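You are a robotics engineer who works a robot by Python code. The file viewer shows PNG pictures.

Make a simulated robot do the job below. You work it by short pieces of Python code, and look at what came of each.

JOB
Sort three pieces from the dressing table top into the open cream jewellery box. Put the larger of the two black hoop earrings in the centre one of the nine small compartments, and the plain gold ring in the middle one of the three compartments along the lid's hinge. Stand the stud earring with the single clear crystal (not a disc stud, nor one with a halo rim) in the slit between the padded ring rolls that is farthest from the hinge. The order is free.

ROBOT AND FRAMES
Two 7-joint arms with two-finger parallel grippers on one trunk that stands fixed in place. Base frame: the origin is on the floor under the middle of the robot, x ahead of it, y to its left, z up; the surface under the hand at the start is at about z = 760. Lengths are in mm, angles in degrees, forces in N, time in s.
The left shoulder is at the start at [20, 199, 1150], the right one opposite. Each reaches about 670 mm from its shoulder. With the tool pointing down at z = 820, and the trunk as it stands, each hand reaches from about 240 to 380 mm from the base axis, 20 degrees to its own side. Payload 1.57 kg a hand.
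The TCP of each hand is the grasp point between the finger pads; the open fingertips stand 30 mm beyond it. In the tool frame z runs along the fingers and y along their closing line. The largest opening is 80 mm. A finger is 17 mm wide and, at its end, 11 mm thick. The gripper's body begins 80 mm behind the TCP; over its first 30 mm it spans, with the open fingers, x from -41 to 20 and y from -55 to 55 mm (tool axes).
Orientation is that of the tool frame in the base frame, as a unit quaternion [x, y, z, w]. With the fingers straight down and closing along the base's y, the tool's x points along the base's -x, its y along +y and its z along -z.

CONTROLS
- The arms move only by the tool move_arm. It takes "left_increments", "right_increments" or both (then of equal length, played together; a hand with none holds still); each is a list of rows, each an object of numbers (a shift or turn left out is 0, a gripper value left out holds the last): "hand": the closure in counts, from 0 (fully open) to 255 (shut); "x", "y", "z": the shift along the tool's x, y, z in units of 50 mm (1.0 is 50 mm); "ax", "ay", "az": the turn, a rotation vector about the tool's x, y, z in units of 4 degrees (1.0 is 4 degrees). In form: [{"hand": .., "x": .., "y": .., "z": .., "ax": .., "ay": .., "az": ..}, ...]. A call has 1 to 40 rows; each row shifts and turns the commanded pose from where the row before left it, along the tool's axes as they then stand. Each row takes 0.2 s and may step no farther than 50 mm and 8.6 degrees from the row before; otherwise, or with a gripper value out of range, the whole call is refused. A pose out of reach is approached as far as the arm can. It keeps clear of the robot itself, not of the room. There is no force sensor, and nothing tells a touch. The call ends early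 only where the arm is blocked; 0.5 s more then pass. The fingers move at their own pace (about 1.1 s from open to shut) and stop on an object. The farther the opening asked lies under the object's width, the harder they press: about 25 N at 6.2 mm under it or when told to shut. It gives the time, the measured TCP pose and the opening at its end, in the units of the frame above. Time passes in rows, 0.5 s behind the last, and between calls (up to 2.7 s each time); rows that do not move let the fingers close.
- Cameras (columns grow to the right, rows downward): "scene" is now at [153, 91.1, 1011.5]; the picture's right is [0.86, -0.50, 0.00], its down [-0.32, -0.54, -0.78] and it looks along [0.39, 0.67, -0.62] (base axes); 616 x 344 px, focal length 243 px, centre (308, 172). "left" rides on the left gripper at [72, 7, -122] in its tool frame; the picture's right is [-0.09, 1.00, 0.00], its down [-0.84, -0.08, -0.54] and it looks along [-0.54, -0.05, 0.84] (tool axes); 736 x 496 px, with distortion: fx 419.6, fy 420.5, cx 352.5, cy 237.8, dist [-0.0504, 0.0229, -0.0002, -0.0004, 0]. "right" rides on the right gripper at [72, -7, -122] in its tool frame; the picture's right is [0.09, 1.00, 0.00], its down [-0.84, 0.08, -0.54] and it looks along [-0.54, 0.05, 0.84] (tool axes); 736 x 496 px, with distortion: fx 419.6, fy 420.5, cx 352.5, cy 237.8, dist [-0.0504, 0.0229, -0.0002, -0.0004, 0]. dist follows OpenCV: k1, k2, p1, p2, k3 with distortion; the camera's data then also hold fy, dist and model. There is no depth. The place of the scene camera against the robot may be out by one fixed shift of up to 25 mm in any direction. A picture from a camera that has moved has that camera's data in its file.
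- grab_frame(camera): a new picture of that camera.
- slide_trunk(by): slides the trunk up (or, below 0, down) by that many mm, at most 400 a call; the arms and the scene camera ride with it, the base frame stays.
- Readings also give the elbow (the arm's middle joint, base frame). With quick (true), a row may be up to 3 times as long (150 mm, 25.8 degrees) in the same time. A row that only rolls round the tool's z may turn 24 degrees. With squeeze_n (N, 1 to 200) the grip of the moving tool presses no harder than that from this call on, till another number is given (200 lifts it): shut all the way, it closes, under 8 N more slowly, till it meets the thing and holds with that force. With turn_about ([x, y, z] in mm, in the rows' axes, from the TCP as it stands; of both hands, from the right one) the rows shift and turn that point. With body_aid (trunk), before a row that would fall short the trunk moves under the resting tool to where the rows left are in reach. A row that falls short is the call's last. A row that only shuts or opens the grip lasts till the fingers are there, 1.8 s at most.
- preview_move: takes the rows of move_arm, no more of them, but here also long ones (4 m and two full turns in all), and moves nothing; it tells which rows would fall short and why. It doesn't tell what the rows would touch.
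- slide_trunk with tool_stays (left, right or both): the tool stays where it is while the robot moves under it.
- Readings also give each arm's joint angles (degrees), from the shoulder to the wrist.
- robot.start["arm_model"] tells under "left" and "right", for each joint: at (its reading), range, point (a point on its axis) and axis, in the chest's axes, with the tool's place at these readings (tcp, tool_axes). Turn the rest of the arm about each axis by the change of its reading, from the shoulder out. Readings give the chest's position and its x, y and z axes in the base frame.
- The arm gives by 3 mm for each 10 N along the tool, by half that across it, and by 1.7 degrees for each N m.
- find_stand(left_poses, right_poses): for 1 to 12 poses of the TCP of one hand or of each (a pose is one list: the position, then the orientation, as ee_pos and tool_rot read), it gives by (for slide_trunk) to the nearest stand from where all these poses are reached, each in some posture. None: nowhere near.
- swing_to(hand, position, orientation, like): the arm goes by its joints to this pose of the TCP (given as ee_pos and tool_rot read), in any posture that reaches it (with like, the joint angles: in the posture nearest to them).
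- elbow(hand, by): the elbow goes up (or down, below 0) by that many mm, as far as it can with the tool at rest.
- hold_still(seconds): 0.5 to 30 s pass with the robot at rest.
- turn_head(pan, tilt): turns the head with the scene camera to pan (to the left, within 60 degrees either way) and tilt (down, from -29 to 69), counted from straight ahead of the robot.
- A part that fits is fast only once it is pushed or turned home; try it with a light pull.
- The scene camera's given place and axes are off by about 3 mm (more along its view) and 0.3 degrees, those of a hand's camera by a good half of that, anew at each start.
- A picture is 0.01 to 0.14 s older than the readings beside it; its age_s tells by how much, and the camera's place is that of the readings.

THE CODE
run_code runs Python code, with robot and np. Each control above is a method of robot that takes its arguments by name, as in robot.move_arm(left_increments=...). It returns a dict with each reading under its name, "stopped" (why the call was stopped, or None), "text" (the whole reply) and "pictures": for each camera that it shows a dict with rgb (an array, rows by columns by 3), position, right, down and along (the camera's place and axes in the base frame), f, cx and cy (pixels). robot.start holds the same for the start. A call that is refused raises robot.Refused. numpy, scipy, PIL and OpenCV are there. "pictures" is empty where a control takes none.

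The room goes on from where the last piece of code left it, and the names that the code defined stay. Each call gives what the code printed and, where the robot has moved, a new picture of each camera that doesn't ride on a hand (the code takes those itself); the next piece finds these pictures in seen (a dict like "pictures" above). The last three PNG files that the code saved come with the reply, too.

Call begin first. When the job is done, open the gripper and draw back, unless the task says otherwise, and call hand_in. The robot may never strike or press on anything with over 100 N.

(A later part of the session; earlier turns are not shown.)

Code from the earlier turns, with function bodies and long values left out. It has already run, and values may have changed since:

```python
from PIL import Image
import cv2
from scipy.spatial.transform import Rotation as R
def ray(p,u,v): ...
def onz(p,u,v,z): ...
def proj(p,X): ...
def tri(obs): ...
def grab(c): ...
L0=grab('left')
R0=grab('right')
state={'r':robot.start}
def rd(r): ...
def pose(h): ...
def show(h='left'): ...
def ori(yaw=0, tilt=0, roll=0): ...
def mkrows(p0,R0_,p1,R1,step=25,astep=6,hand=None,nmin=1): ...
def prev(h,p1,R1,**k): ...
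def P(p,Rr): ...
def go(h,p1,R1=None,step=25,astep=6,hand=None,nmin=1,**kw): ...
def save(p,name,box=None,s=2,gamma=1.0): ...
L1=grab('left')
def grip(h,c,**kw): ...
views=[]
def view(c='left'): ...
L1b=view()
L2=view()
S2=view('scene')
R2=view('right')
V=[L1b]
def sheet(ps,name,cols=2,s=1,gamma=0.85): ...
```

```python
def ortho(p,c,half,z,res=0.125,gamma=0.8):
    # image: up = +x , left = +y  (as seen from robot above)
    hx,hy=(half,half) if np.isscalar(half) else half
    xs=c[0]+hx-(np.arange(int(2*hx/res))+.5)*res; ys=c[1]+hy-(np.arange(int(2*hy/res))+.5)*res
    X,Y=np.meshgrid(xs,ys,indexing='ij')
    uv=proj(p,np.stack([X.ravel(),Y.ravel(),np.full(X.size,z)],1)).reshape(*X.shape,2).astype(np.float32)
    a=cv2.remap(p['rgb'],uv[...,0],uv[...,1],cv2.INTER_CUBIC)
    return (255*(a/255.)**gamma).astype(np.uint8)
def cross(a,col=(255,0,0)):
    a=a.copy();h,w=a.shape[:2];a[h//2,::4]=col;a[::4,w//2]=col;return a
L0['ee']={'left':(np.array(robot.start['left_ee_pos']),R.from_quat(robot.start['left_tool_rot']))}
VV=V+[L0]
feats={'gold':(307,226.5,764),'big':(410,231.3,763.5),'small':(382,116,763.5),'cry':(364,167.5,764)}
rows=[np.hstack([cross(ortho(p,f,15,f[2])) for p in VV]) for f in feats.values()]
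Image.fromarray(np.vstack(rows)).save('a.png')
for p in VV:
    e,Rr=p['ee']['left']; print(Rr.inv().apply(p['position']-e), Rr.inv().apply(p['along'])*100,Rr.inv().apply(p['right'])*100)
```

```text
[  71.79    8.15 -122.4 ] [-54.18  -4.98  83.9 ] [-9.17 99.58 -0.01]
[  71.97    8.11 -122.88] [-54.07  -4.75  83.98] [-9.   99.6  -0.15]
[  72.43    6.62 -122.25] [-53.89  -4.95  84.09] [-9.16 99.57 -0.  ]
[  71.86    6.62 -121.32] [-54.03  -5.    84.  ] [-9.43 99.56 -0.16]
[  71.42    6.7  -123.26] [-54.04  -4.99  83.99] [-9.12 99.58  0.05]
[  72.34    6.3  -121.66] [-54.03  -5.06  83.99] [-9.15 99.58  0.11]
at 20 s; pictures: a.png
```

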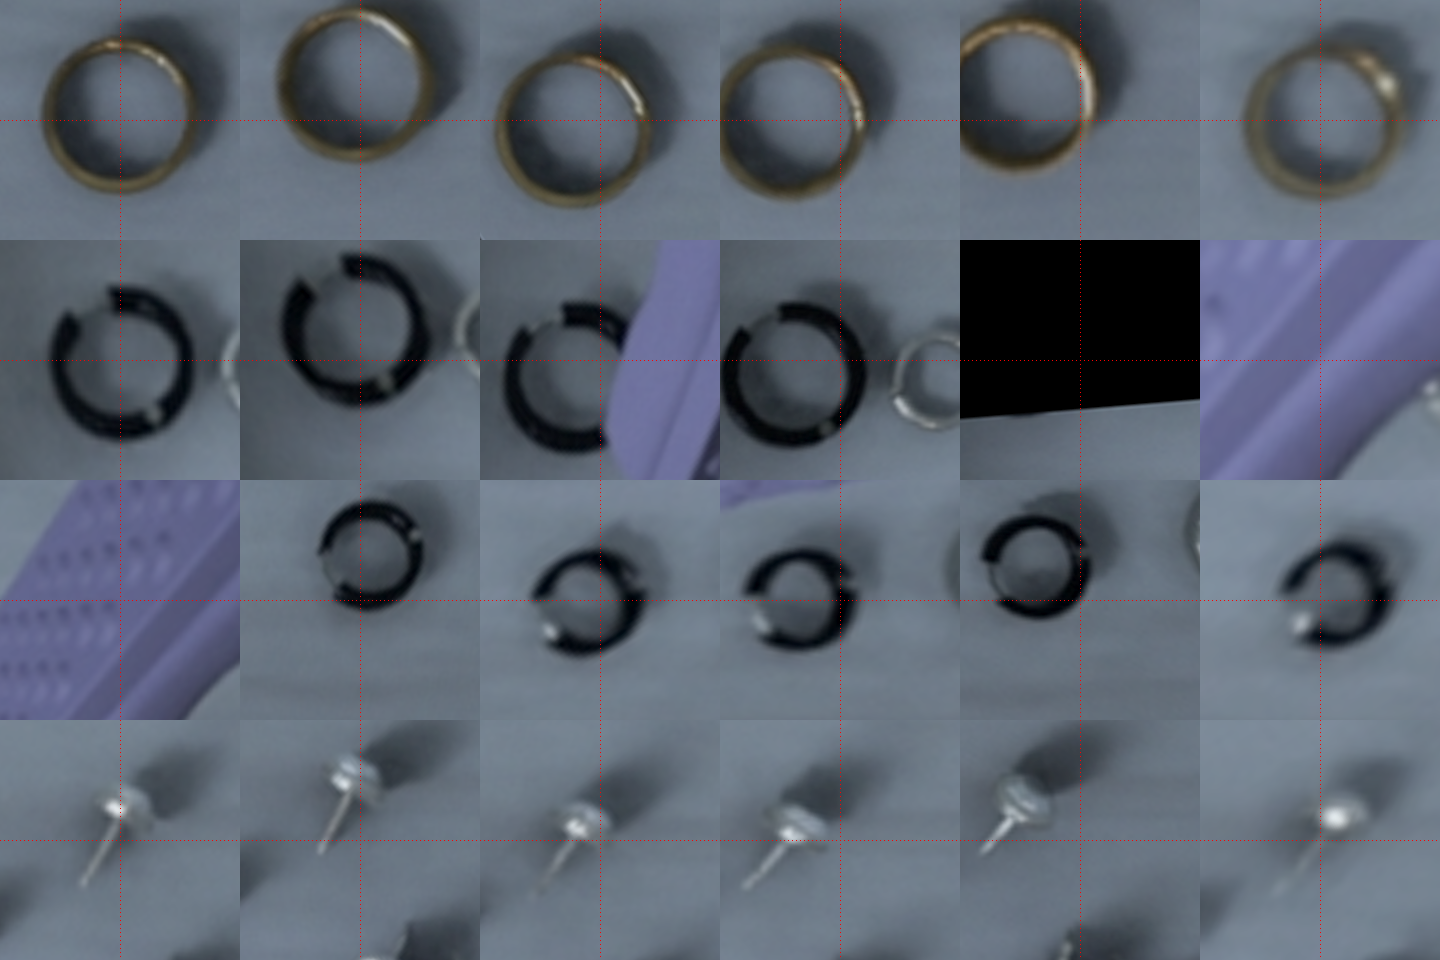

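```python
from scipy.optimize import least_squares
AM=robot.start['arm_model']
def fk(h,q):
    m=AM[h];Rm=np.eye(3);t=np.zeros(3);pts=[]
    for i in range(7):
        a=np.array(m['axis'][i]);a=a/np.linalg.norm(a);p=np.array(m['point'][i])
        pts.append(Rm@p+t)
        Ri=cv2.Rodrigues(a*np.radians(q[i]-m['at'][i]))[0]
        t=t+Rm@(p-Ri@p);Rm=Rm@Ri
    return Rm@np.array(m['tcp'])+t,R.from_matrix(Rm@np.array(m['tool_axes']).T),np.array(pts)
def ik(h,p,Rt,chestz,q0,margin=2):
    m=AM[h];lo=np.array(m['range'])[:,0]+margin;hi=np.array(m['range'])[:,1]-margin
    q0=np.clip(q0,lo+.01,hi-.01);c=np.array([-0.5,0.9,chestz])
    def f(q):
        a,b,_=fk(h,q);return np.r_[a+c-p,np.degrees((Rt.inv()*b).as_rotvec())*3,(q-q0)*0.005]
    s=least_squares(f,q0,bounds=(lo,hi),max_nfev=60)
    return s.x,np.linalg.norm(s.fun[:6]),fk(h,s.x)[2]+c
r=state['r'];a,b,pts=fk('left',r['left_joint angles']);print(a+r['chest position'],r['left_ee_pos'],pts+r['chest position'])
q0=np.array([47.7, 41.8, -52.8, 101.6, 61.1, -101.0, 46.8])
for cz in [1150,1100,1050,1020]:
    for nm,p,o in [('gold',[307,228,792],ori(-90)),('hoop',[411,234,792],ori(-90)),('hoophi',[411,234,850],ori(-90)),('c',[400,324,800],ori(-90)),('chi',[400,324,850],ori(-90)),('h',[447,324,800],ori(-90)),('hhi',[447,324,840],ori(-90))]:
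        q,e,pts=ik('left',np.array(p),o,cz,q0);print(cz,nm,round(e,1),q.round(0),pts[3].round(0))
```

```text
[344.62 211.15 847.73] [344.3, 210.3, 848.3] [[  19.9   138.4  1152.4 ]
 [  19.9   199.5  1152.4 ]
 [  61.44  252.49 1127.45]
 [ 178.66  359.31 1067.61]
 [ 244.17  323.3  1058.12]
 [ 344.75  211.89 1057.73]
 [ 344.72  211.7  1002.73]]
1150 gold 0.0 [ 45.  52. -67. 104.  61. -83. -42.] [ 144.  374. 1041.]
1150 hoop 0.0 [ 58.  33. -67.  63.  64. -82. -64.] [ 206.  309. 1045.]
1150 hoophi 0.0 [ 63.  37. -65.  72.  68. -91. -60.] [ 208.  325. 1068.]
1150 c 0.0 [ 55.  43. -60.  60.  66. -82. -78.] [ 183.  347. 1052.]
1150 chi 0.0 [ 60.  47. -60.  68.  69. -89. -74.] [ 181.  360. 1072.]
1150 h 2.4 [ 70.  21. -70.  13.  74. -74. -99.] [ 240.  264. 1077.]
1150 hhi 0.0 [ 69.  29. -59.  33.  64. -85. -91.] [ 229.  298. 1082.]
1100 gold 0.0 [ 49.  55. -61. 111.  67. -92. -40.] [ 146.  381. 1005.]
1100 hoop 0.0 [ 63.  37. -66.  71.  68. -89. -60.] [ 208.  323. 1015.]
1100 hoophi 0.0 [ 68.  38. -63.  76.  70. -98. -58.] [ 212.  330. 1037.]
1100 c 0.0 [ 60.  47. -60.  68.  69. -89. -74.] [ 181.  360. 1022.]
1100 chi 0.0 [ 66.  50. -60.  72.  72. -96. -72.] [ 183.  367. 1043.]
1100 h 0.0 [ 69.  31. -59.  35.  64. -86. -89.] [ 227.  303. 1035.]
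1100 hhi 0.0 [ 73.  34. -60.  42.  66. -93. -86.] [ 225.  315. 1051.]
1050 gold 0.0 [  53.   55.  -55.  115.   73. -101.  -38.] [152. 384. 969.]
1050 hoop 0.0 [ 68.  38. -64.  76.  70. -97. -58.] [211. 330. 985.]
1050 hoophi 0.0 [  73.   37.  -57.   77.   71. -107.  -58.] [ 218.  328. 1002.]
1050 c 0.0 [ 66.  50. -60.  72.  72. -96. -72.] [183. 367. 993.]
1050 chi 0.0 [  71.   49.  -54.   73.   71. -106.  -72.] [ 188.  366. 1007.]
1050 h 0.0 [ 74.  34. -59.  43.  65. -94. -86.] [ 225.  317. 1004.]
1050 hhi 0.0 [  79.   35.  -59.   45.   66. -100.  -85.] [ 227.  319. 1022.]
1020 gold 0.0 [  56.   55.  -52.  116.   76. -106.  -37.] [157. 383. 946.]
1020 hoop 0.0 [  71.   38.  -61.   77.   71. -102.  -57.] [214. 330. 965.]
1020 hoophi 0.0 [  76.   37.  -56.   76.   72. -112.  -57.] [222. 325. 986.]
1020 c 0.0 [  68.   49.  -55.   73.   71. -103.  -72.] [186. 367. 970.]
1020 chi 0.0 [  75.   48.  -53.   72.   72. -111.  -72.] [193. 364. 990.]
1020 h 0.0 [ 77.  35. -59.  45.  66. -99. -85.] [226. 319. 987.]
1020 hhi 0.0 [  83.   35.  -59.   44.   66. -104.  -85.] [ 229.  318. 1007.]
at 20 s; pictures: none, as the robot has not moved
```

```python
R3=view('right');save(R3,'b.png',s=1.5)
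def shot(p,o,lst=V):
    pv=robot.preview_move(left_increments=mkrows(*pose('left'),p,o))
    if 'every row is in reach' not in pv['text']: print(pv['text']);return None
    go('left',p,o); v=view(); lst.append(v); return v
shot([360,290,870],ori(-170))
shot([365,320,860],ori(-90))
shot([370,330,860],ori(0))
shot([340,400,850],ori(0))
sheet(V[-4:],'a.png')
```

```text
go left -> [361.2 290.6 870.8] err [1.2 0.6 0.8] rot err [-0.34 -0.03 -0.1 ] gap 80.2 q [61.2, 56.2, -66.0, 90.9, 74.7, -89.5, -138.5]
 go left -> [364.2 319.  859.2] err [-0.8 -1.  -0.8] rot err [-0.08  0.4   0.24] gap 80.2 q [59.0, 57.4, -63.7, 85.9, 73.6, -88.5, -65.2]
 go left -> [370.8 331.4 859.9] err [ 0.8  1.4 -0.1] rot err [-0.11  0.   -0.46] gap 80.2 q [56.5, 56.0, -58.0, 82.0, 71.7, -90.6, 21.1]
 go left -> [338.9 399.9 846.4] err [-1.1 -0.1 -3.6] rot err [-0.11  0.    0.34] gap 80.2 q [50.5, 66.1, -55.8, 79.3, 75.8, -84.5, 8.9]
at 29 s; pictures: scene, b.png, a.png
```

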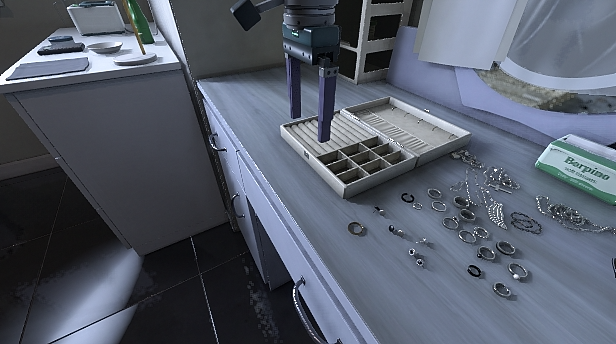

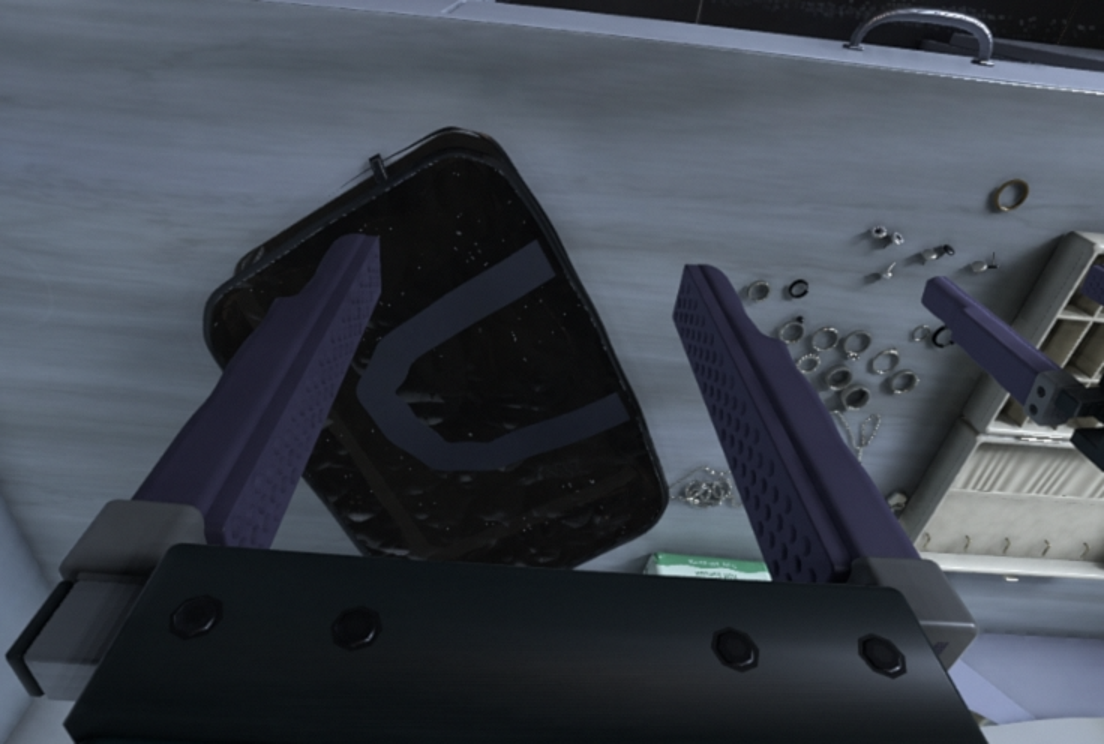

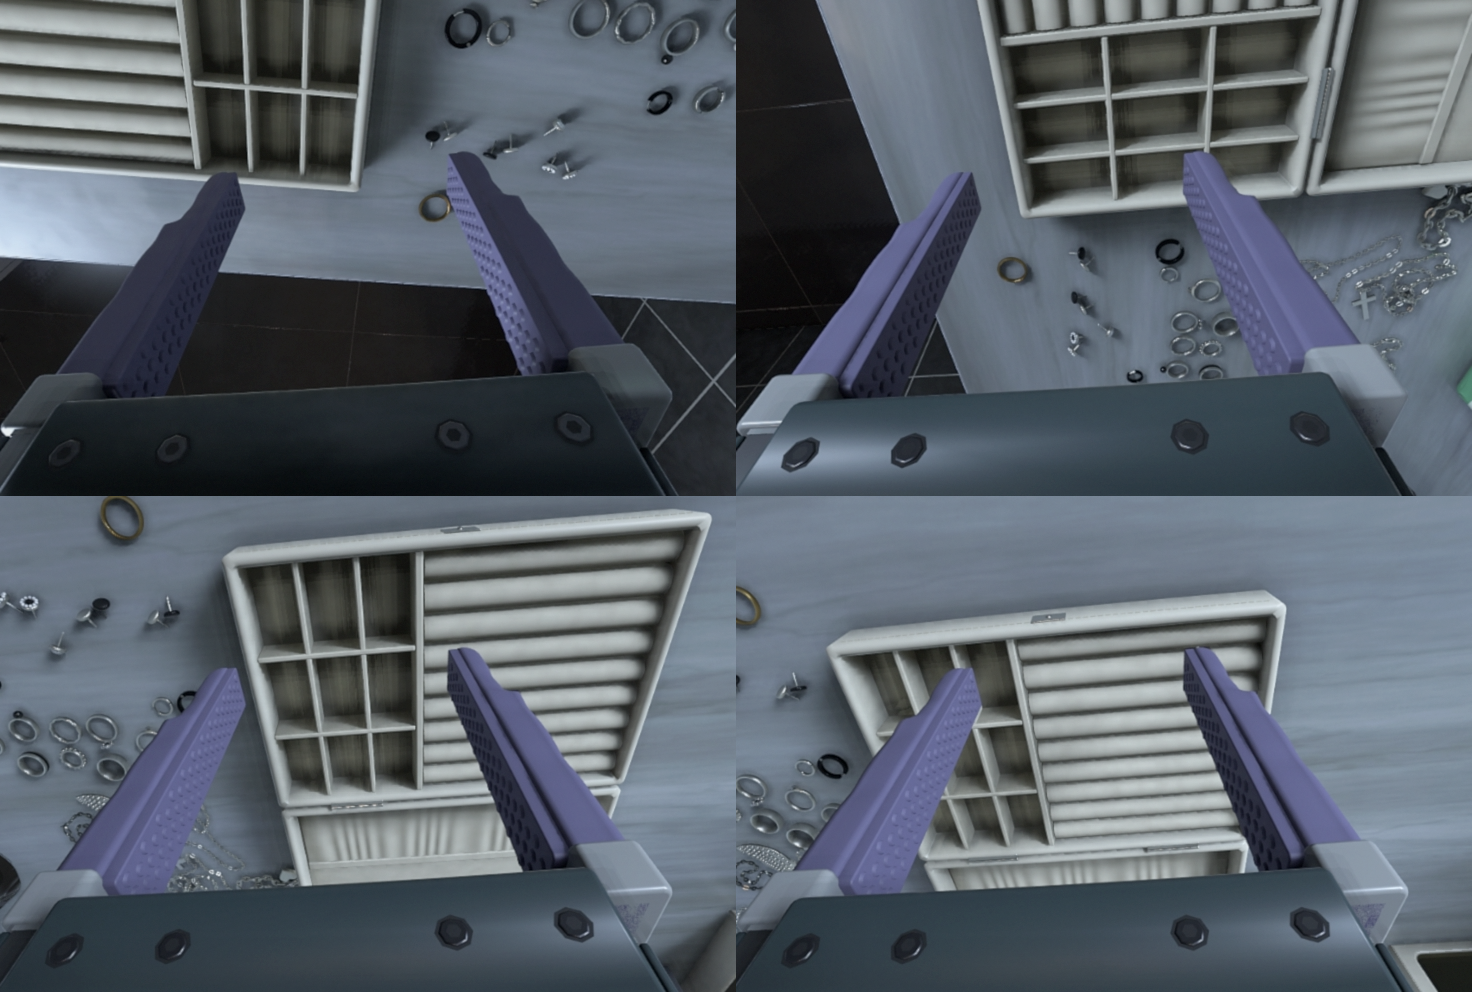

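```python
print('case',tri([(R0,585/2,503/2),(R3,624/1.5,393/1.5)]),tri([(R0,437/2,294/2),(R3,539/1.5,241/1.5)]))
print(state['r']['text'])
VV=V+[L0]
print(len(VV))
# manual first-pass observations  (view index, name, u, v)
O=[]
def add(i,**k):
    for n,(u,v) in k.items(): O.append((i,n,u,v))
add(0,gold=(403.5,65.5),big=(415.5,244),X00=(568.5,202.5),X01=(621,198.5),X10=(554,274),X11=(600,271),bp=(235.5,254))
add(1,gold=(436,118),big=(308.5,244),small=(160.5,68),bp=(151,113))
add(2,gold=(1057-736,43),small=(1063-736,276),bp=(1099-736,286),X00=(1389-736,53))
add(3,gold=(265,608-496),big=(469,540-496),small=(449.5,753-496))
add(4,gold=(1040-736,687-496),small=(1282-736,561-496),bp=(1283-736,509-496),X00=(847-736,547-496),X01=(784-736,540-496))
add(5,big=(463,28),small=(659.5,101.5),bp=(667,59),X00=(304,92),X01=(247,87))
add(6,gold=(1013-736,270),big=(1169-736,251),small=(1134.5-736,375.5),X00=(1112-736,153),X01=(1109-736,97),X11=(1209-736,89))
add(7,gold=(122,519-496),X00=(310,655-496),X01=(365,651-496),X10=(323,733-496),X11=(370,730-496),bp=(18,714-496))
add(8,big=(833-736,766-496),X10=(947-736,798-496),X11=(993-736,795-496))
add(9,gold=(158.5,100.5),small=(68.5,197.5),X00=(273.5,181),X01=(306.5,178.5),X10=(283.5,230.5),X11=(314,228),bp=(86,218.5))
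def camR(p): return np.stack([p['right'],p['down'],p['along']],1)
def adj(p,he,dv=np.zeros(6)):
    Rc=R.from_matrix(camR(p))
    pos=np.array(p['position'])+Rc.apply(he[:3])+dv[:3]
    Rn=(R.from_rotvec(np.radians(dv[3:]))*Rc*R.from_rotvec(np.radians(he[3:]))).as_matrix()
    q=dict(p);q['position']=pos;q['right'],q['down'],q['along']=Rn.T
    return q
def BA(VV,O,sp=0.7):
    names=sorted({o[1] for o in O});X0=np.array([tri([(VV[i],u,v) for i,m,u,v in O if m==n])[0] for n in names])
    nv=len(VV);byv=[[o for o in O if o[0]==i] for i in range(nv)]
    def un(x): return x[:6],x[6:6+6*nv].reshape(nv,6),x[6+6*nv:].reshape(-1,3)
    def f(x):
        he,dv,X=un(x);res=[]
        for i in range(nv):
            if not byv[i]: continue
            q=adj(VV[i],he,dv[i]);uv=proj(q,X[[names.index(o[1]) for o in byv[i]]])
            res.append(((uv-np.array([o[2:] for o in byv[i]]))/sp).ravel())
        return np.r_[np.concatenate(res),he[:3]/2.5,he[3:]/0.25,(dv[:,:3]/0.45).ravel(),(dv[:,3:]/0.1).ravel()]
    s=least_squares(f,np.r_[np.zeros(6+6*nv),X0.ravel()],loss='soft_l1')
    he,dv,X=un(s.x);cov=np.linalg.inv(s.jac.T@s.jac);sd=np.sqrt(np.diag(cov))
    print('he',he,'sd',sd[:6],'rms px',np.sqrt(np.mean(s.fun[:2*len(O)]**2))*sp,'max',np.abs(s.fun[:2*len(O)]).max()*sp)
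    print(dv)
    for n,x,d in zip(names,X,sd[6+6*nv:].reshape(-1,3)): print(n,x,d)
    return he,dv,dict(zip(names,X))
he,dv,M=BA(VV,O)
```

```text
case (array([447.08,   4.11, 810.22]), [0.02, 0.02]) (array([352.62, -59.58, 803.29]), [0.22, 0.22])
time_s: 29.4
left_ee_pos: [338.9, 399.9, 846.4]
left_tool_rot: [0.003, 1.0, 0.001, 0.0]
left_finger_gap: 80.2
left_joint angles: [50.5, 66.1, -55.8, 79.3, 75.8, -84.5, 8.9]
left_elbow: [119.4, 408.7, 1083.9]
right_ee_pos: [289.1, -71.2, 1011.4]
right_tool_rot: [0.0, 1.0, 0.0, 0.0]
right_finger_gap: 80.0
right_joint angles: [90.4, 25.6, -73.1, 109.9, -83.7, 105.9, -94.7]
right_elbow: [245.0, -279.1, 1157.7]
left joints allow a turn about the tool's z of: [180.0, -160.0]
trunk travel left (down, up): [-525.0, 715.0]
chest position: [-0.1, 0.1, 1148.5]
chest axes: [[1.0, 0.0, -0.0001], [0.0, 1.0, 0.0001], [0.0001, -0.0001, 1.0]]
head pan, tilt: [59.7, 38.6]
10
he [ 3.22  0.49  0.4  -0.2   0.12 -0.03] sd [0.56 1.49 2.18 0.16 0.14 0.15] rms px 10.348594946821901 max 75.82831931591949
[[ 0.1   0.08 -0.15 -0.   -0.01  0.08]
 [-0.07 -0.08 -0.04 -0.02  0.03 -0.03]
 [-0.38 -0.1  -0.18 -0.07  0.05  0.12]
 [-0.02 -0.03  0.17 -0.02  0.01  0.04]
 [ 0.3   0.3   0.37  0.11 -0.03 -0.01]
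 [-0.44 -0.33 -0.02 -0.08  0.08 -0.16]
 [ 0.25  0.08 -0.02  0.06 -0.04  0.02]
 [ 0.33  0.03  0.14  0.03 -0.08 -0.04]
 [-0.33 -0.11 -0.26 -0.01  0.1  -0.02]
 [ 0.13  0.14  0.04  0.05 -0.05 -0.01]]
X00 [378.88 311.76 784.08] [0.38 0.37 2.68]
X01 [379.15 339.32 783.  ] [0.42 0.41 2.69]
X10 [425.3  312.08 784.65] [0.66 0.48 2.74]
X11 [425.95 339.04 783.98] [0.58 0.47 2.73]
big [411.59 235.08 763.29] [0.4  0.4  2.74]
bp [407.47 126.1  765.44] [0.59 0.62 2.78]
gold [309.61 230.19 763.82] [0.36 0.34 2.72]
small [385.75 118.18 763.46] [0.55 0.66 2.8 ]
at 29 s; pictures: none, as the robot has not moved
```

```python
for i,n,u,v in O:
    e=proj(adj(VV[i],he,dv[i]),M[n])[0]-[u,v]
    if np.abs(e).max()>1.2: print(i,n,e)
go('left',[340,260,880],ori(0))
rd(robot.slide_trunk(by=-60,tool_stays='left'));show();show('right')
n0=len(V)
shot([340,220,850],ori(0,30))
shot([370,220,840],ori(0,0,30))
shot([350,230,860],ori(0,-20,0))
print(ori(0,30).apply([0,0,1]),ori(0,0,30).apply([0,0,1]))
sheet(V[n0:],'a.png')
```

```text
2 X00 [-70.27 -75.83]
4 X01 [-1.94  0.2 ]
7 gold [ 0.26 -2.07]
 go left -> [340.3 258.7 884.8] err [ 0.3 -1.3  4.8] rot err [-0.23 -0.11  0.23] gap 80.2 q [55.4, 54.7, -56.2, 102.1, 71.8, -98.1, 40.1]
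t 32.6 left [340.9, 259.0, 885.7] [-0.003, 1.0, -0.003, -0.001] gap 80.2 q [63.6, 55.3, -54.3, 103.1, 78.6, -105.9, 41.9] elb [164.6, 384.5, 1040.5] chest [0.1, -0.1, 1094.1]
t 32.6 right [290.0, -70.9, 950.0] [0.0, 1.0, 0.0, 0.0] gap 80.0 q [90.0, 25.8, -73.9, 110.3, -84.3, 105.1, -94.8] elb [244.5, -282.0, 1100.1] chest [0.1, -0.1, 1094.1]
 go left -> [338.3 220.1 848.2] err [-1.7  0.1 -1.8] rot err [0.08 0.02 0.14] gap 80.2 q [78.4, 30.1, -81.6, 57.4, 94.5, -113.4, 29.3]
 go left -> [371.1 219.4 839.5] err [ 1.1 -0.6 -0.5] rot err [-0.09 -0.19  0.17] gap 80.2 q [64.3, 57.7, -68.4, 83.2, 104.7, -76.6, 19.2]
 go left -> [350.8 230.9 860.2] err [0.8 0.9 0.2] rot err [-0.19 -0.04  0.27] gap 80.2 q [69.2, 64.3, -74.3, 124.1, 63.6, -82.0, 59.0]
[-0.5   0.   -0.87] [ 0.   -0.5  -0.87]
at 38 s; pictures: scene, a.png
```

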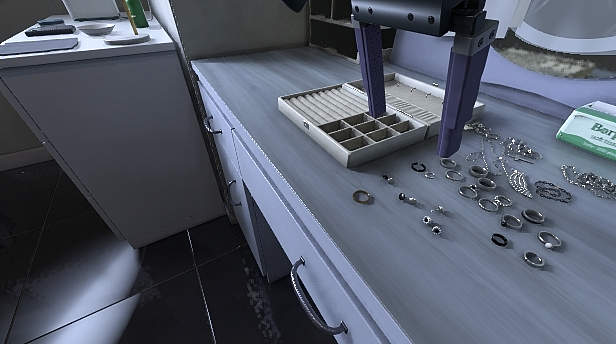

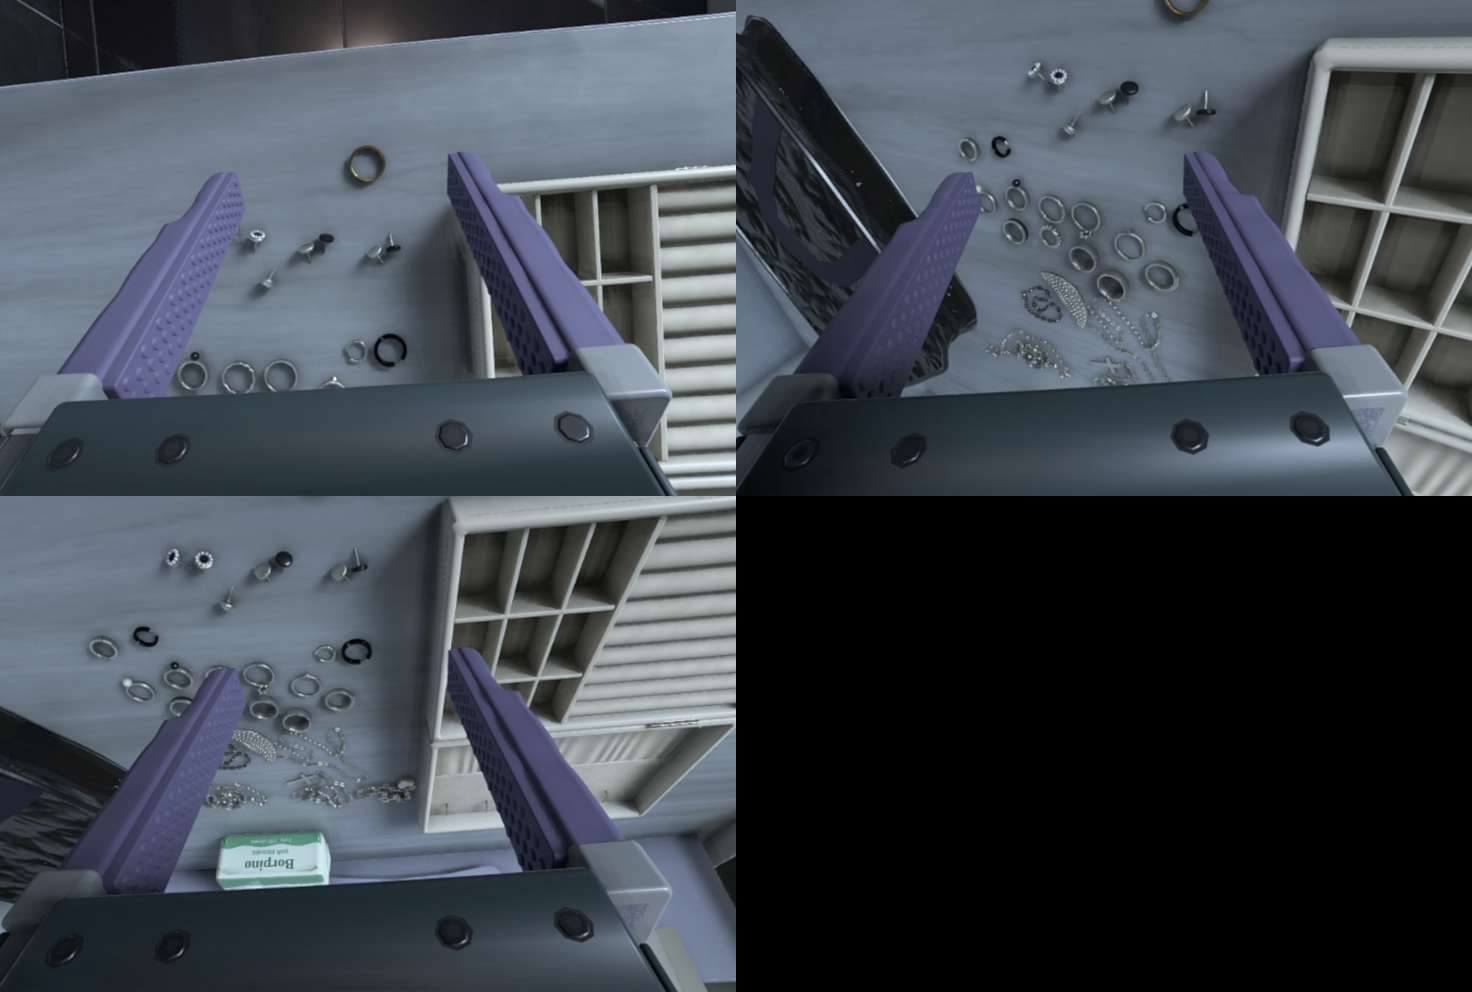

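```python
from scipy import ndimage as ndi
VV=VV+V[n0:]
def fingermask(a):
    a=a.astype(float);r,g,b=a[...,0],a[...,1],a[...,2]
    return ((b-g)>0.2*b)&(r>g*0.98)&(b>35)
def measure(q,n,X,search=3):
    res=0.1;half={'gold':11,'big':10.5,'small':8,'bp':3}.get(n,7)
    H=half+search
    uvc=proj(q,[X+[sx*half,sy*half,0] for sx in(-1,1) for sy in(-1,1)])
    if uvc.min()<1 or uvc[:,0].max()>734 or uvc[:,1].max()>372: return None
    a=ortho(q,X,H,X[2],res,1.0)
    k=int(search/res)
    if fingermask(a)[k:-k,k:-k].mean()>0.02: return None
    a=a.astype(np.float32);g=a.mean(2)
    N=int(round(2*half/res));yy,xx=(np.mgrid[:N,:N]+.5)*res-half;rr=np.hypot(xx,yy)
    if n=='gold': F=(a[...,0]-a[...,2])/(g+20);T=np.exp(-(rr-8.8)**2/2/0.7**2)
    elif n=='big': F=-np.minimum(g,np.median(g)*0.55);T=np.exp(-(rr-7.8)**2/2/0.9**2)
    elif n=='small': F=-np.minimum(g,np.median(g)*0.55);T=np.exp(-(rr-5.5)**2/2/0.9**2)
    elif n=='bp': F=-np.minimum(g,np.median(g)*0.65);T=ndi.gaussian_filter((rr<2.3)*1.,3)
    else:
        F=g-ndi.gaussian_filter(g,12);T=np.maximum(np.exp(-xx**2/2/0.6**2),np.exp(-yy**2/2/0.6**2))
    c=cv2.matchTemplate(F.astype(np.float32),T.astype(np.float32),cv2.TM_CCOEFF_NORMED)
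    i,j=np.unravel_index(c.argmax(),c.shape)
    if c.max()<0.4 or min(i,j)==0 or i==c.shape[0]-1 or j==c.shape[1]-1: return None
    Y=np.array([X[0]+H-(i+N/2)*res,X[1]+H-(j+N/2)*res,X[2]])
    return proj(q,Y)[0],c.max(),Y
def allobs():
    O2=[]
    for i,p in enumerate(VV):
        q=adj(p,he,dv[i] if i<len(dv) else np.zeros(6));s=''
        for n,X in M.items():
            m=measure(q,n,X)
            if m is not None: O2.append((i,n,*m[0]));s+=f' {n}:{(m[2]-X)[:2].round(1)}({m[1]:.2f})'
        print(i,s)
    return O2
O2=allobs()
he,dv,M=BA(VV,O2,0.4)
```

```text
0  X00:[-0.8 -0.4](0.77) X01:[-0.3  0.5](0.77) X11:[-0.3  0.3](0.75) big:[ 0.  -0.3](0.85) bp:[-0.1 -0.3](0.78) gold:[-0.2 -0.3](0.97)
1  X00:[0.3 0.2](0.79) X01:[0.6 1.6](0.77) X10:[ 0.8 -0.5](0.78) big:[0.6 0.2](0.84) bp:[ 0.1 -0.3](0.76) gold:[0.2 0.2](0.97) small:[ 0.2 -0.2](0.82)
2  X10:[-0.9 -0.2](0.70) big:[-0.5  0.3](0.68) bp:[-0.3  0.2](0.63) gold:[-0.5  0.1](0.96) small:[-0.3 -0.1](0.81)
3  big:[-0.3 -0.4](0.87) gold:[0.2 0. ](0.97) small:[-0.2 -0.1](0.82)
4  X00:[-0.5  0.8](0.77) X01:[-1.   1.8](0.78) bp:[0.3 0.3](0.79) gold:[-0.4  0.7](0.94) small:[0.  0.1](0.83)
5  X00:[0.2 0.3](0.79) X01:[-0.4  0.7](0.79) big:[0.  0.1](0.84) bp:[0.2 0.7](0.67) gold:[0.2 0.6](0.92) small:[-0.2  0.2](0.83)
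6  X00:[-0.5  0.7](0.72) X01:[-0.7  0.6](0.71) X10:[0.3 0.6](0.62) X11:[-0.3  1.2](0.71) big:[ 0.1 -0.4](0.83) bp:[0.5 0.4](0.54) gold:[-0.2  0.2](0.91)
7  X00:[-0.4 -0.7](0.73) X01:[ 0.  -0.6](0.72) X10:[ 0. -1.](0.76) X11:[ 0.  -0.4](0.73) bp:[-0.1  0.1](0.56)
8  X01:[0.  0.6](0.44) X10:[-0.6  0.7](0.72) X11:[-0.6  0.9](0.77) big:[-0.4  0. ](0.80)
9  X00:[-0.5 -0.8](0.79) X01:[-0.5 -1. ](0.79) X10:[-0.5 -0.9](0.82) X11:[-0.5 -0.5](0.81) bp:[-0.1 -0.2](0.58) gold:[ 0.2 -0.4](0.90) small:[-0.1 -0.2](0.80)
10  X01:[-0.7  1. ](0.75) big:[-0.2  0.1](0.85) bp:[-0.5  0.3](0.84) gold:[-0.2  0.4](0.96)
11  X00:[-1.2  0.1](0.68) X10:[-1.  -0.2](0.68) X11:[-1.2  0.5](0.68) big:[-0.4 -0.1](0.56) bp:[-0.6  1. ](0.54) small:[-0.4  0.7](0.80)
12  X00:[-1.3 -1. ](0.76) X01:[-0.6 -0.3](0.75) X11:[-1.2 -0.6](0.78) big:[-0.8 -0.7](0.83) bp:[-1.2 -0.3](0.58) small:[-0.8 -0.4](0.81)
he [ 3.84  1.06  1.11 -0.05  0.01  0.03] sd [0.38 0.52 0.77 0.09 0.1  0.12] rms px 0.1489817940059234 max 0.6896879385027432
[[ 0.05  0.2  -0.11  0.03  0.01  0.02]
 [-0.16 -0.19 -0.35 -0.06  0.05  0.03]
 [-0.16 -0.18 -0.25 -0.03  0.04 -0.  ]
 [-0.1   0.38  0.39  0.02  0.03  0.04]
 [ 0.39  0.31 -0.5   0.06 -0.06 -0.04]
 [-0.48 -0.32  0.05 -0.07  0.08 -0.01]
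 [ 0.26 -0.35 -0.54  0.03 -0.05 -0.03]
 [ 0.14  0.37  0.28  0.01 -0.05  0.01]
 [-0.34 -0.87 -0.16 -0.05  0.05  0.  ]
 [ 0.14  0.61  0.4   0.07 -0.09  0.  ]
 [ 0.2  -0.2   0.11 -0.04 -0.03  0.01]
 [-0.   -0.1   0.33 -0.01 -0.02 -0.05]
 [-0.02  0.2   0.2   0.02 -0.04  0.04]]
X00 [378.64 311.66 783.52] [0.31 0.34 0.87]
X01 [378.72 339.33 783.62] [0.35 0.4  0.87]
X10 [425.8  311.58 783.5 ] [0.42 0.37 0.9 ]
X11 [425.83 339.21 783.52] [0.45 0.42 0.92]
big [411.31 234.89 763.52] [0.34 0.29 0.92]
bp [407.5  125.9  764.36] [0.42 0.51 0.95]
gold [309.73 230.4  763.46] [0.29 0.27 0.92]
small [385.55 118.2  763.03] [0.4  0.53 0.96]
at 38 s; pictures: none, as the robot has not moved
```

```python
# camera in tool frame: mean over views + correction
cp=np.mean([p['ee']['left'][1].inv().apply(p['position']-p['ee']['left'][0]) for p in VV],0)
cR=R.from_matrix([p['ee']['left'][1].inv().as_matrix()@camR(p) for p in VV]).mean()
print(cp,cR.as_matrix().T*100)
def toolcam(p):
    q=dict(p);q['position']=np.array([72.,7,-122]);q['right'],q['down'],q['along']=cR.as_matrix().T
    return adj(q,he)
TC=toolcam(L1b);print(TC['position'])
def crop(p,c,half,s,gamma=0.7,lines=[],pts=[]):
    hx,hy=(half,half) if np.isscalar(half) else half
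    x0,y0=int(c[0]-hx),int(c[1]-hy)
    Mx=np.array([[s,0,-(x0-0.5)*s-0.5],[0,s,-(y0-0.5)*s-0.5]],float)
    a=cv2.warpAffine(p['rgb'],Mx,(int(2*hx*s),int(2*hy*s)),flags=cv2.INTER_CUBIC)
    a=np.ascontiguousarray((255*(a/255.)**gamma).astype(np.uint8))
    T=lambda uv:(np.atleast_2d(uv)@Mx[:,:2].T+Mx[:,2])
    for l in lines: cv2.polylines(a,[(T(l)*16).astype(np.int32)],False,(255,40,40),1,cv2.LINE_AA,4)
    for u in pts: cv2.circle(a,tuple(int(x) for x in T(u)[0]*16),48,(0,255,0),1,cv2.LINE_AA,4)
    crop.inv=lambda X,Y:((X-Mx[0,2])/s,(Y-Mx[1,2])/s)
    return a
def fing(g,s):
    y=s*g/2;return [proj(TC,[[8.5,y,0],[8.5,y,30],[-8.5,y,30],[-8.5,y,0]]),proj(TC,[[8.5,y,30],[8.5,y+s*11,30],[8.5,y+s*11,10]])]
pp=VV[3]
A=[crop(pp,(225,195),40,6,lines=fing(80,-1)),crop(pp,(468,175),40,6,lines=fing(80,1)),crop(L2,(342,185),40,6,lines=fing(0,1)+fing(0,-1))]
B=[crop(pp,(225,195),40,6),crop(pp,(468,175),40,6),crop(L2,(342,185),40,6)]
Image.fromarray(np.vstack([np.hstack(A),np.hstack(B)])).save('a.png')
def grid(a,c,half,res,st=10):
    hx,hy=(half,half) if np.isscalar(half) else half
    a=np.ascontiguousarray(a)
    for x in np.arange(np.ceil((c[0]-hx)/st)*st,c[0]+hx,st):
        i=int((c[0]+hx-x)/res)
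        if i<a.shape[0]: a[i,::8]=(255,0,0);cv2.putText(a,f'{x:.0f}',(2,i-2),0,0.4,(255,255,0))
    for y in np.arange(np.ceil((c[1]-hy)/st)*st,c[1]+hy,st):
        j=int((c[1]+hy-y)/res)
        if j<a.shape[1]: a[::8,j]=(255,0,0);cv2.putText(a,f'{y:.0f}',(j+2,12),0,0.4,(255,255,0))
    return a
Q=[adj(p,he,d) for p,d in zip(VV,dv)]
c=(400,325)
Image.fromarray(np.hstack([grid(ortho(Q[i],c,(85,55),783.5,0.16),c,(85,55),0.16) for i in (7,6)])).save('b.png')
```

```text
[  72.21    6.83 -122.62] [[ -9.18  99.58  -0.02]
 [-83.64  -7.72 -54.27]
 [-54.04  -4.96  83.99]]
[  70.16   10.68 -121.64]
at 38 s; pictures: a.png, b.png
```

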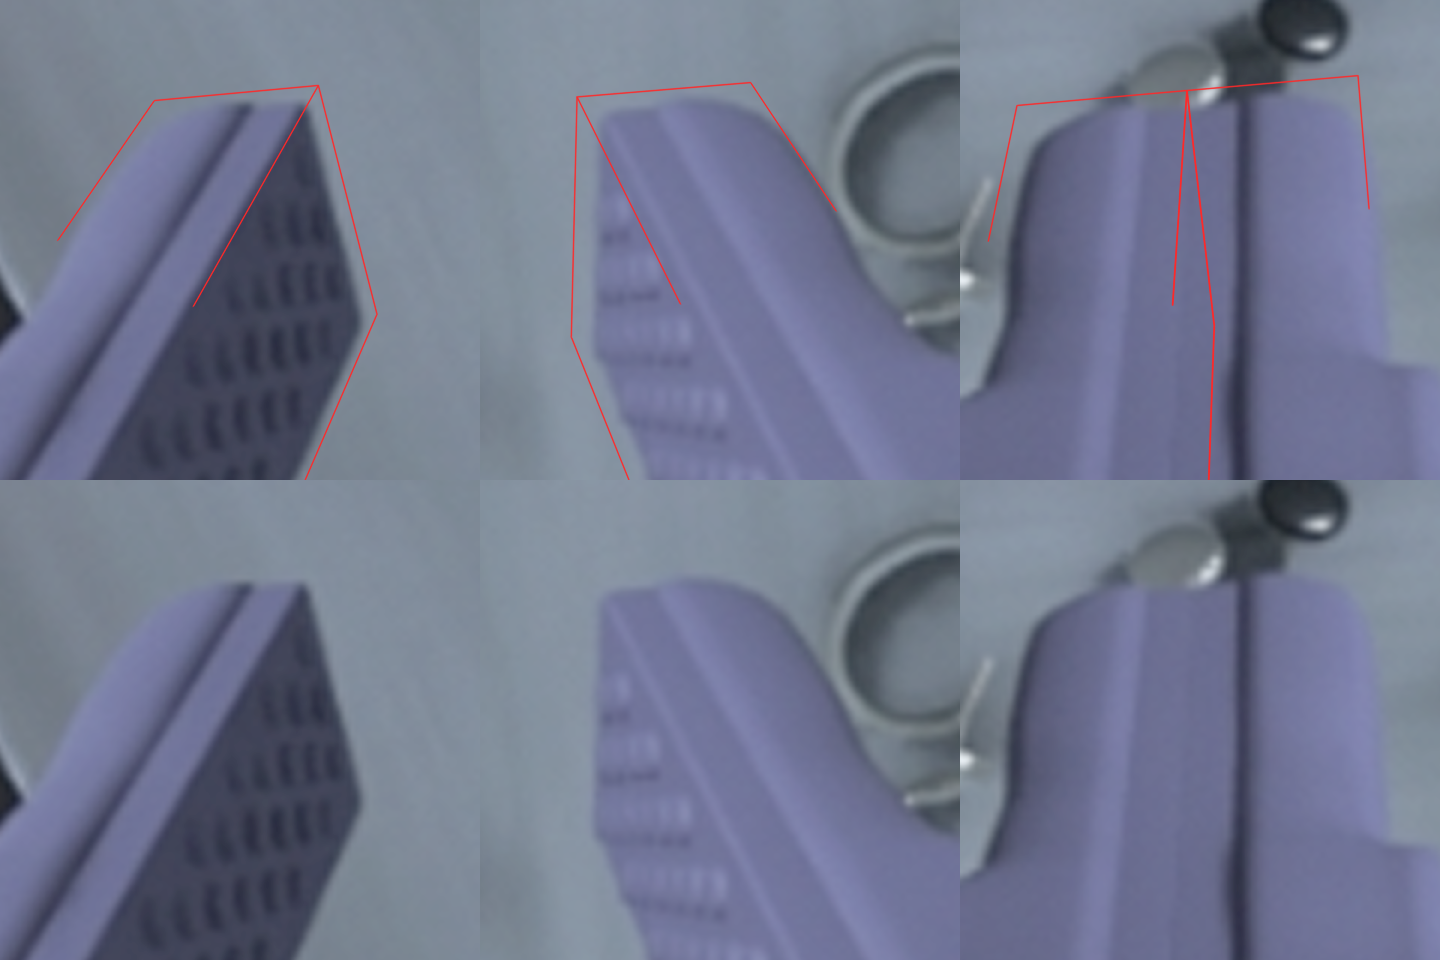

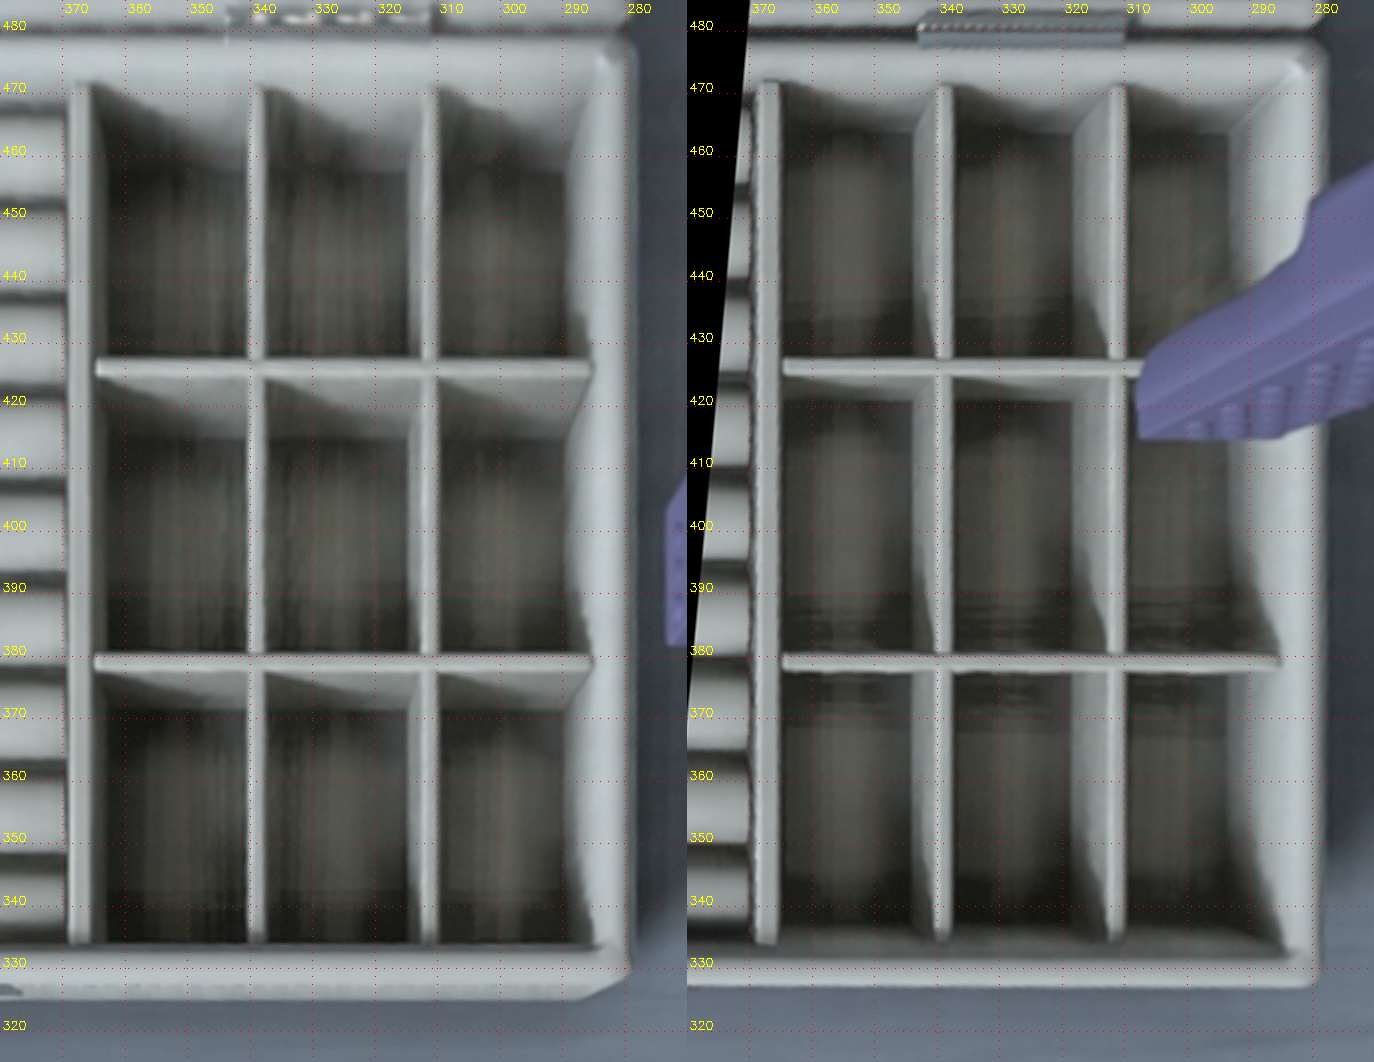

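```python
c=(385,195)
Image.fromarray(grid(ortho(Q[0],c,(95,90),763.5,0.16),c,(95,90),0.16)).save('a.png')
def px(c,half,s,X,Y): return (c[0]-half+(X+.5)/s-.5,c[1]-half+(Y+.5)/s-.5)
for nm,a,b in [('near',px((225,195),40,6,305,105),px((468,175),40,6,122,118)),('far',px((225,195),40,6,361,322),px((468,175),40,6,116,358))]:
    for g in (80,82.5):
        T2=dict(TC);T2['position']=TC['position']-[0,g,0]
        print(nm,g,tri([(TC,*a),(T2,*b)]))
```

```text
near 80 (array([  9.21, -39.42,  24.8 ]), [0.13, 0.13])
near 82.5 (array([  7.31, -40.98,  29.38]), [0.13, 0.13])
far 80 (array([ -6.77, -39.43,  24.52]), [0.53, 0.53])
far 82.5 (array([ -9.17, -41.  ,  29.09]), [0.55, 0.55])
at 38 s; pictures: a.png
```

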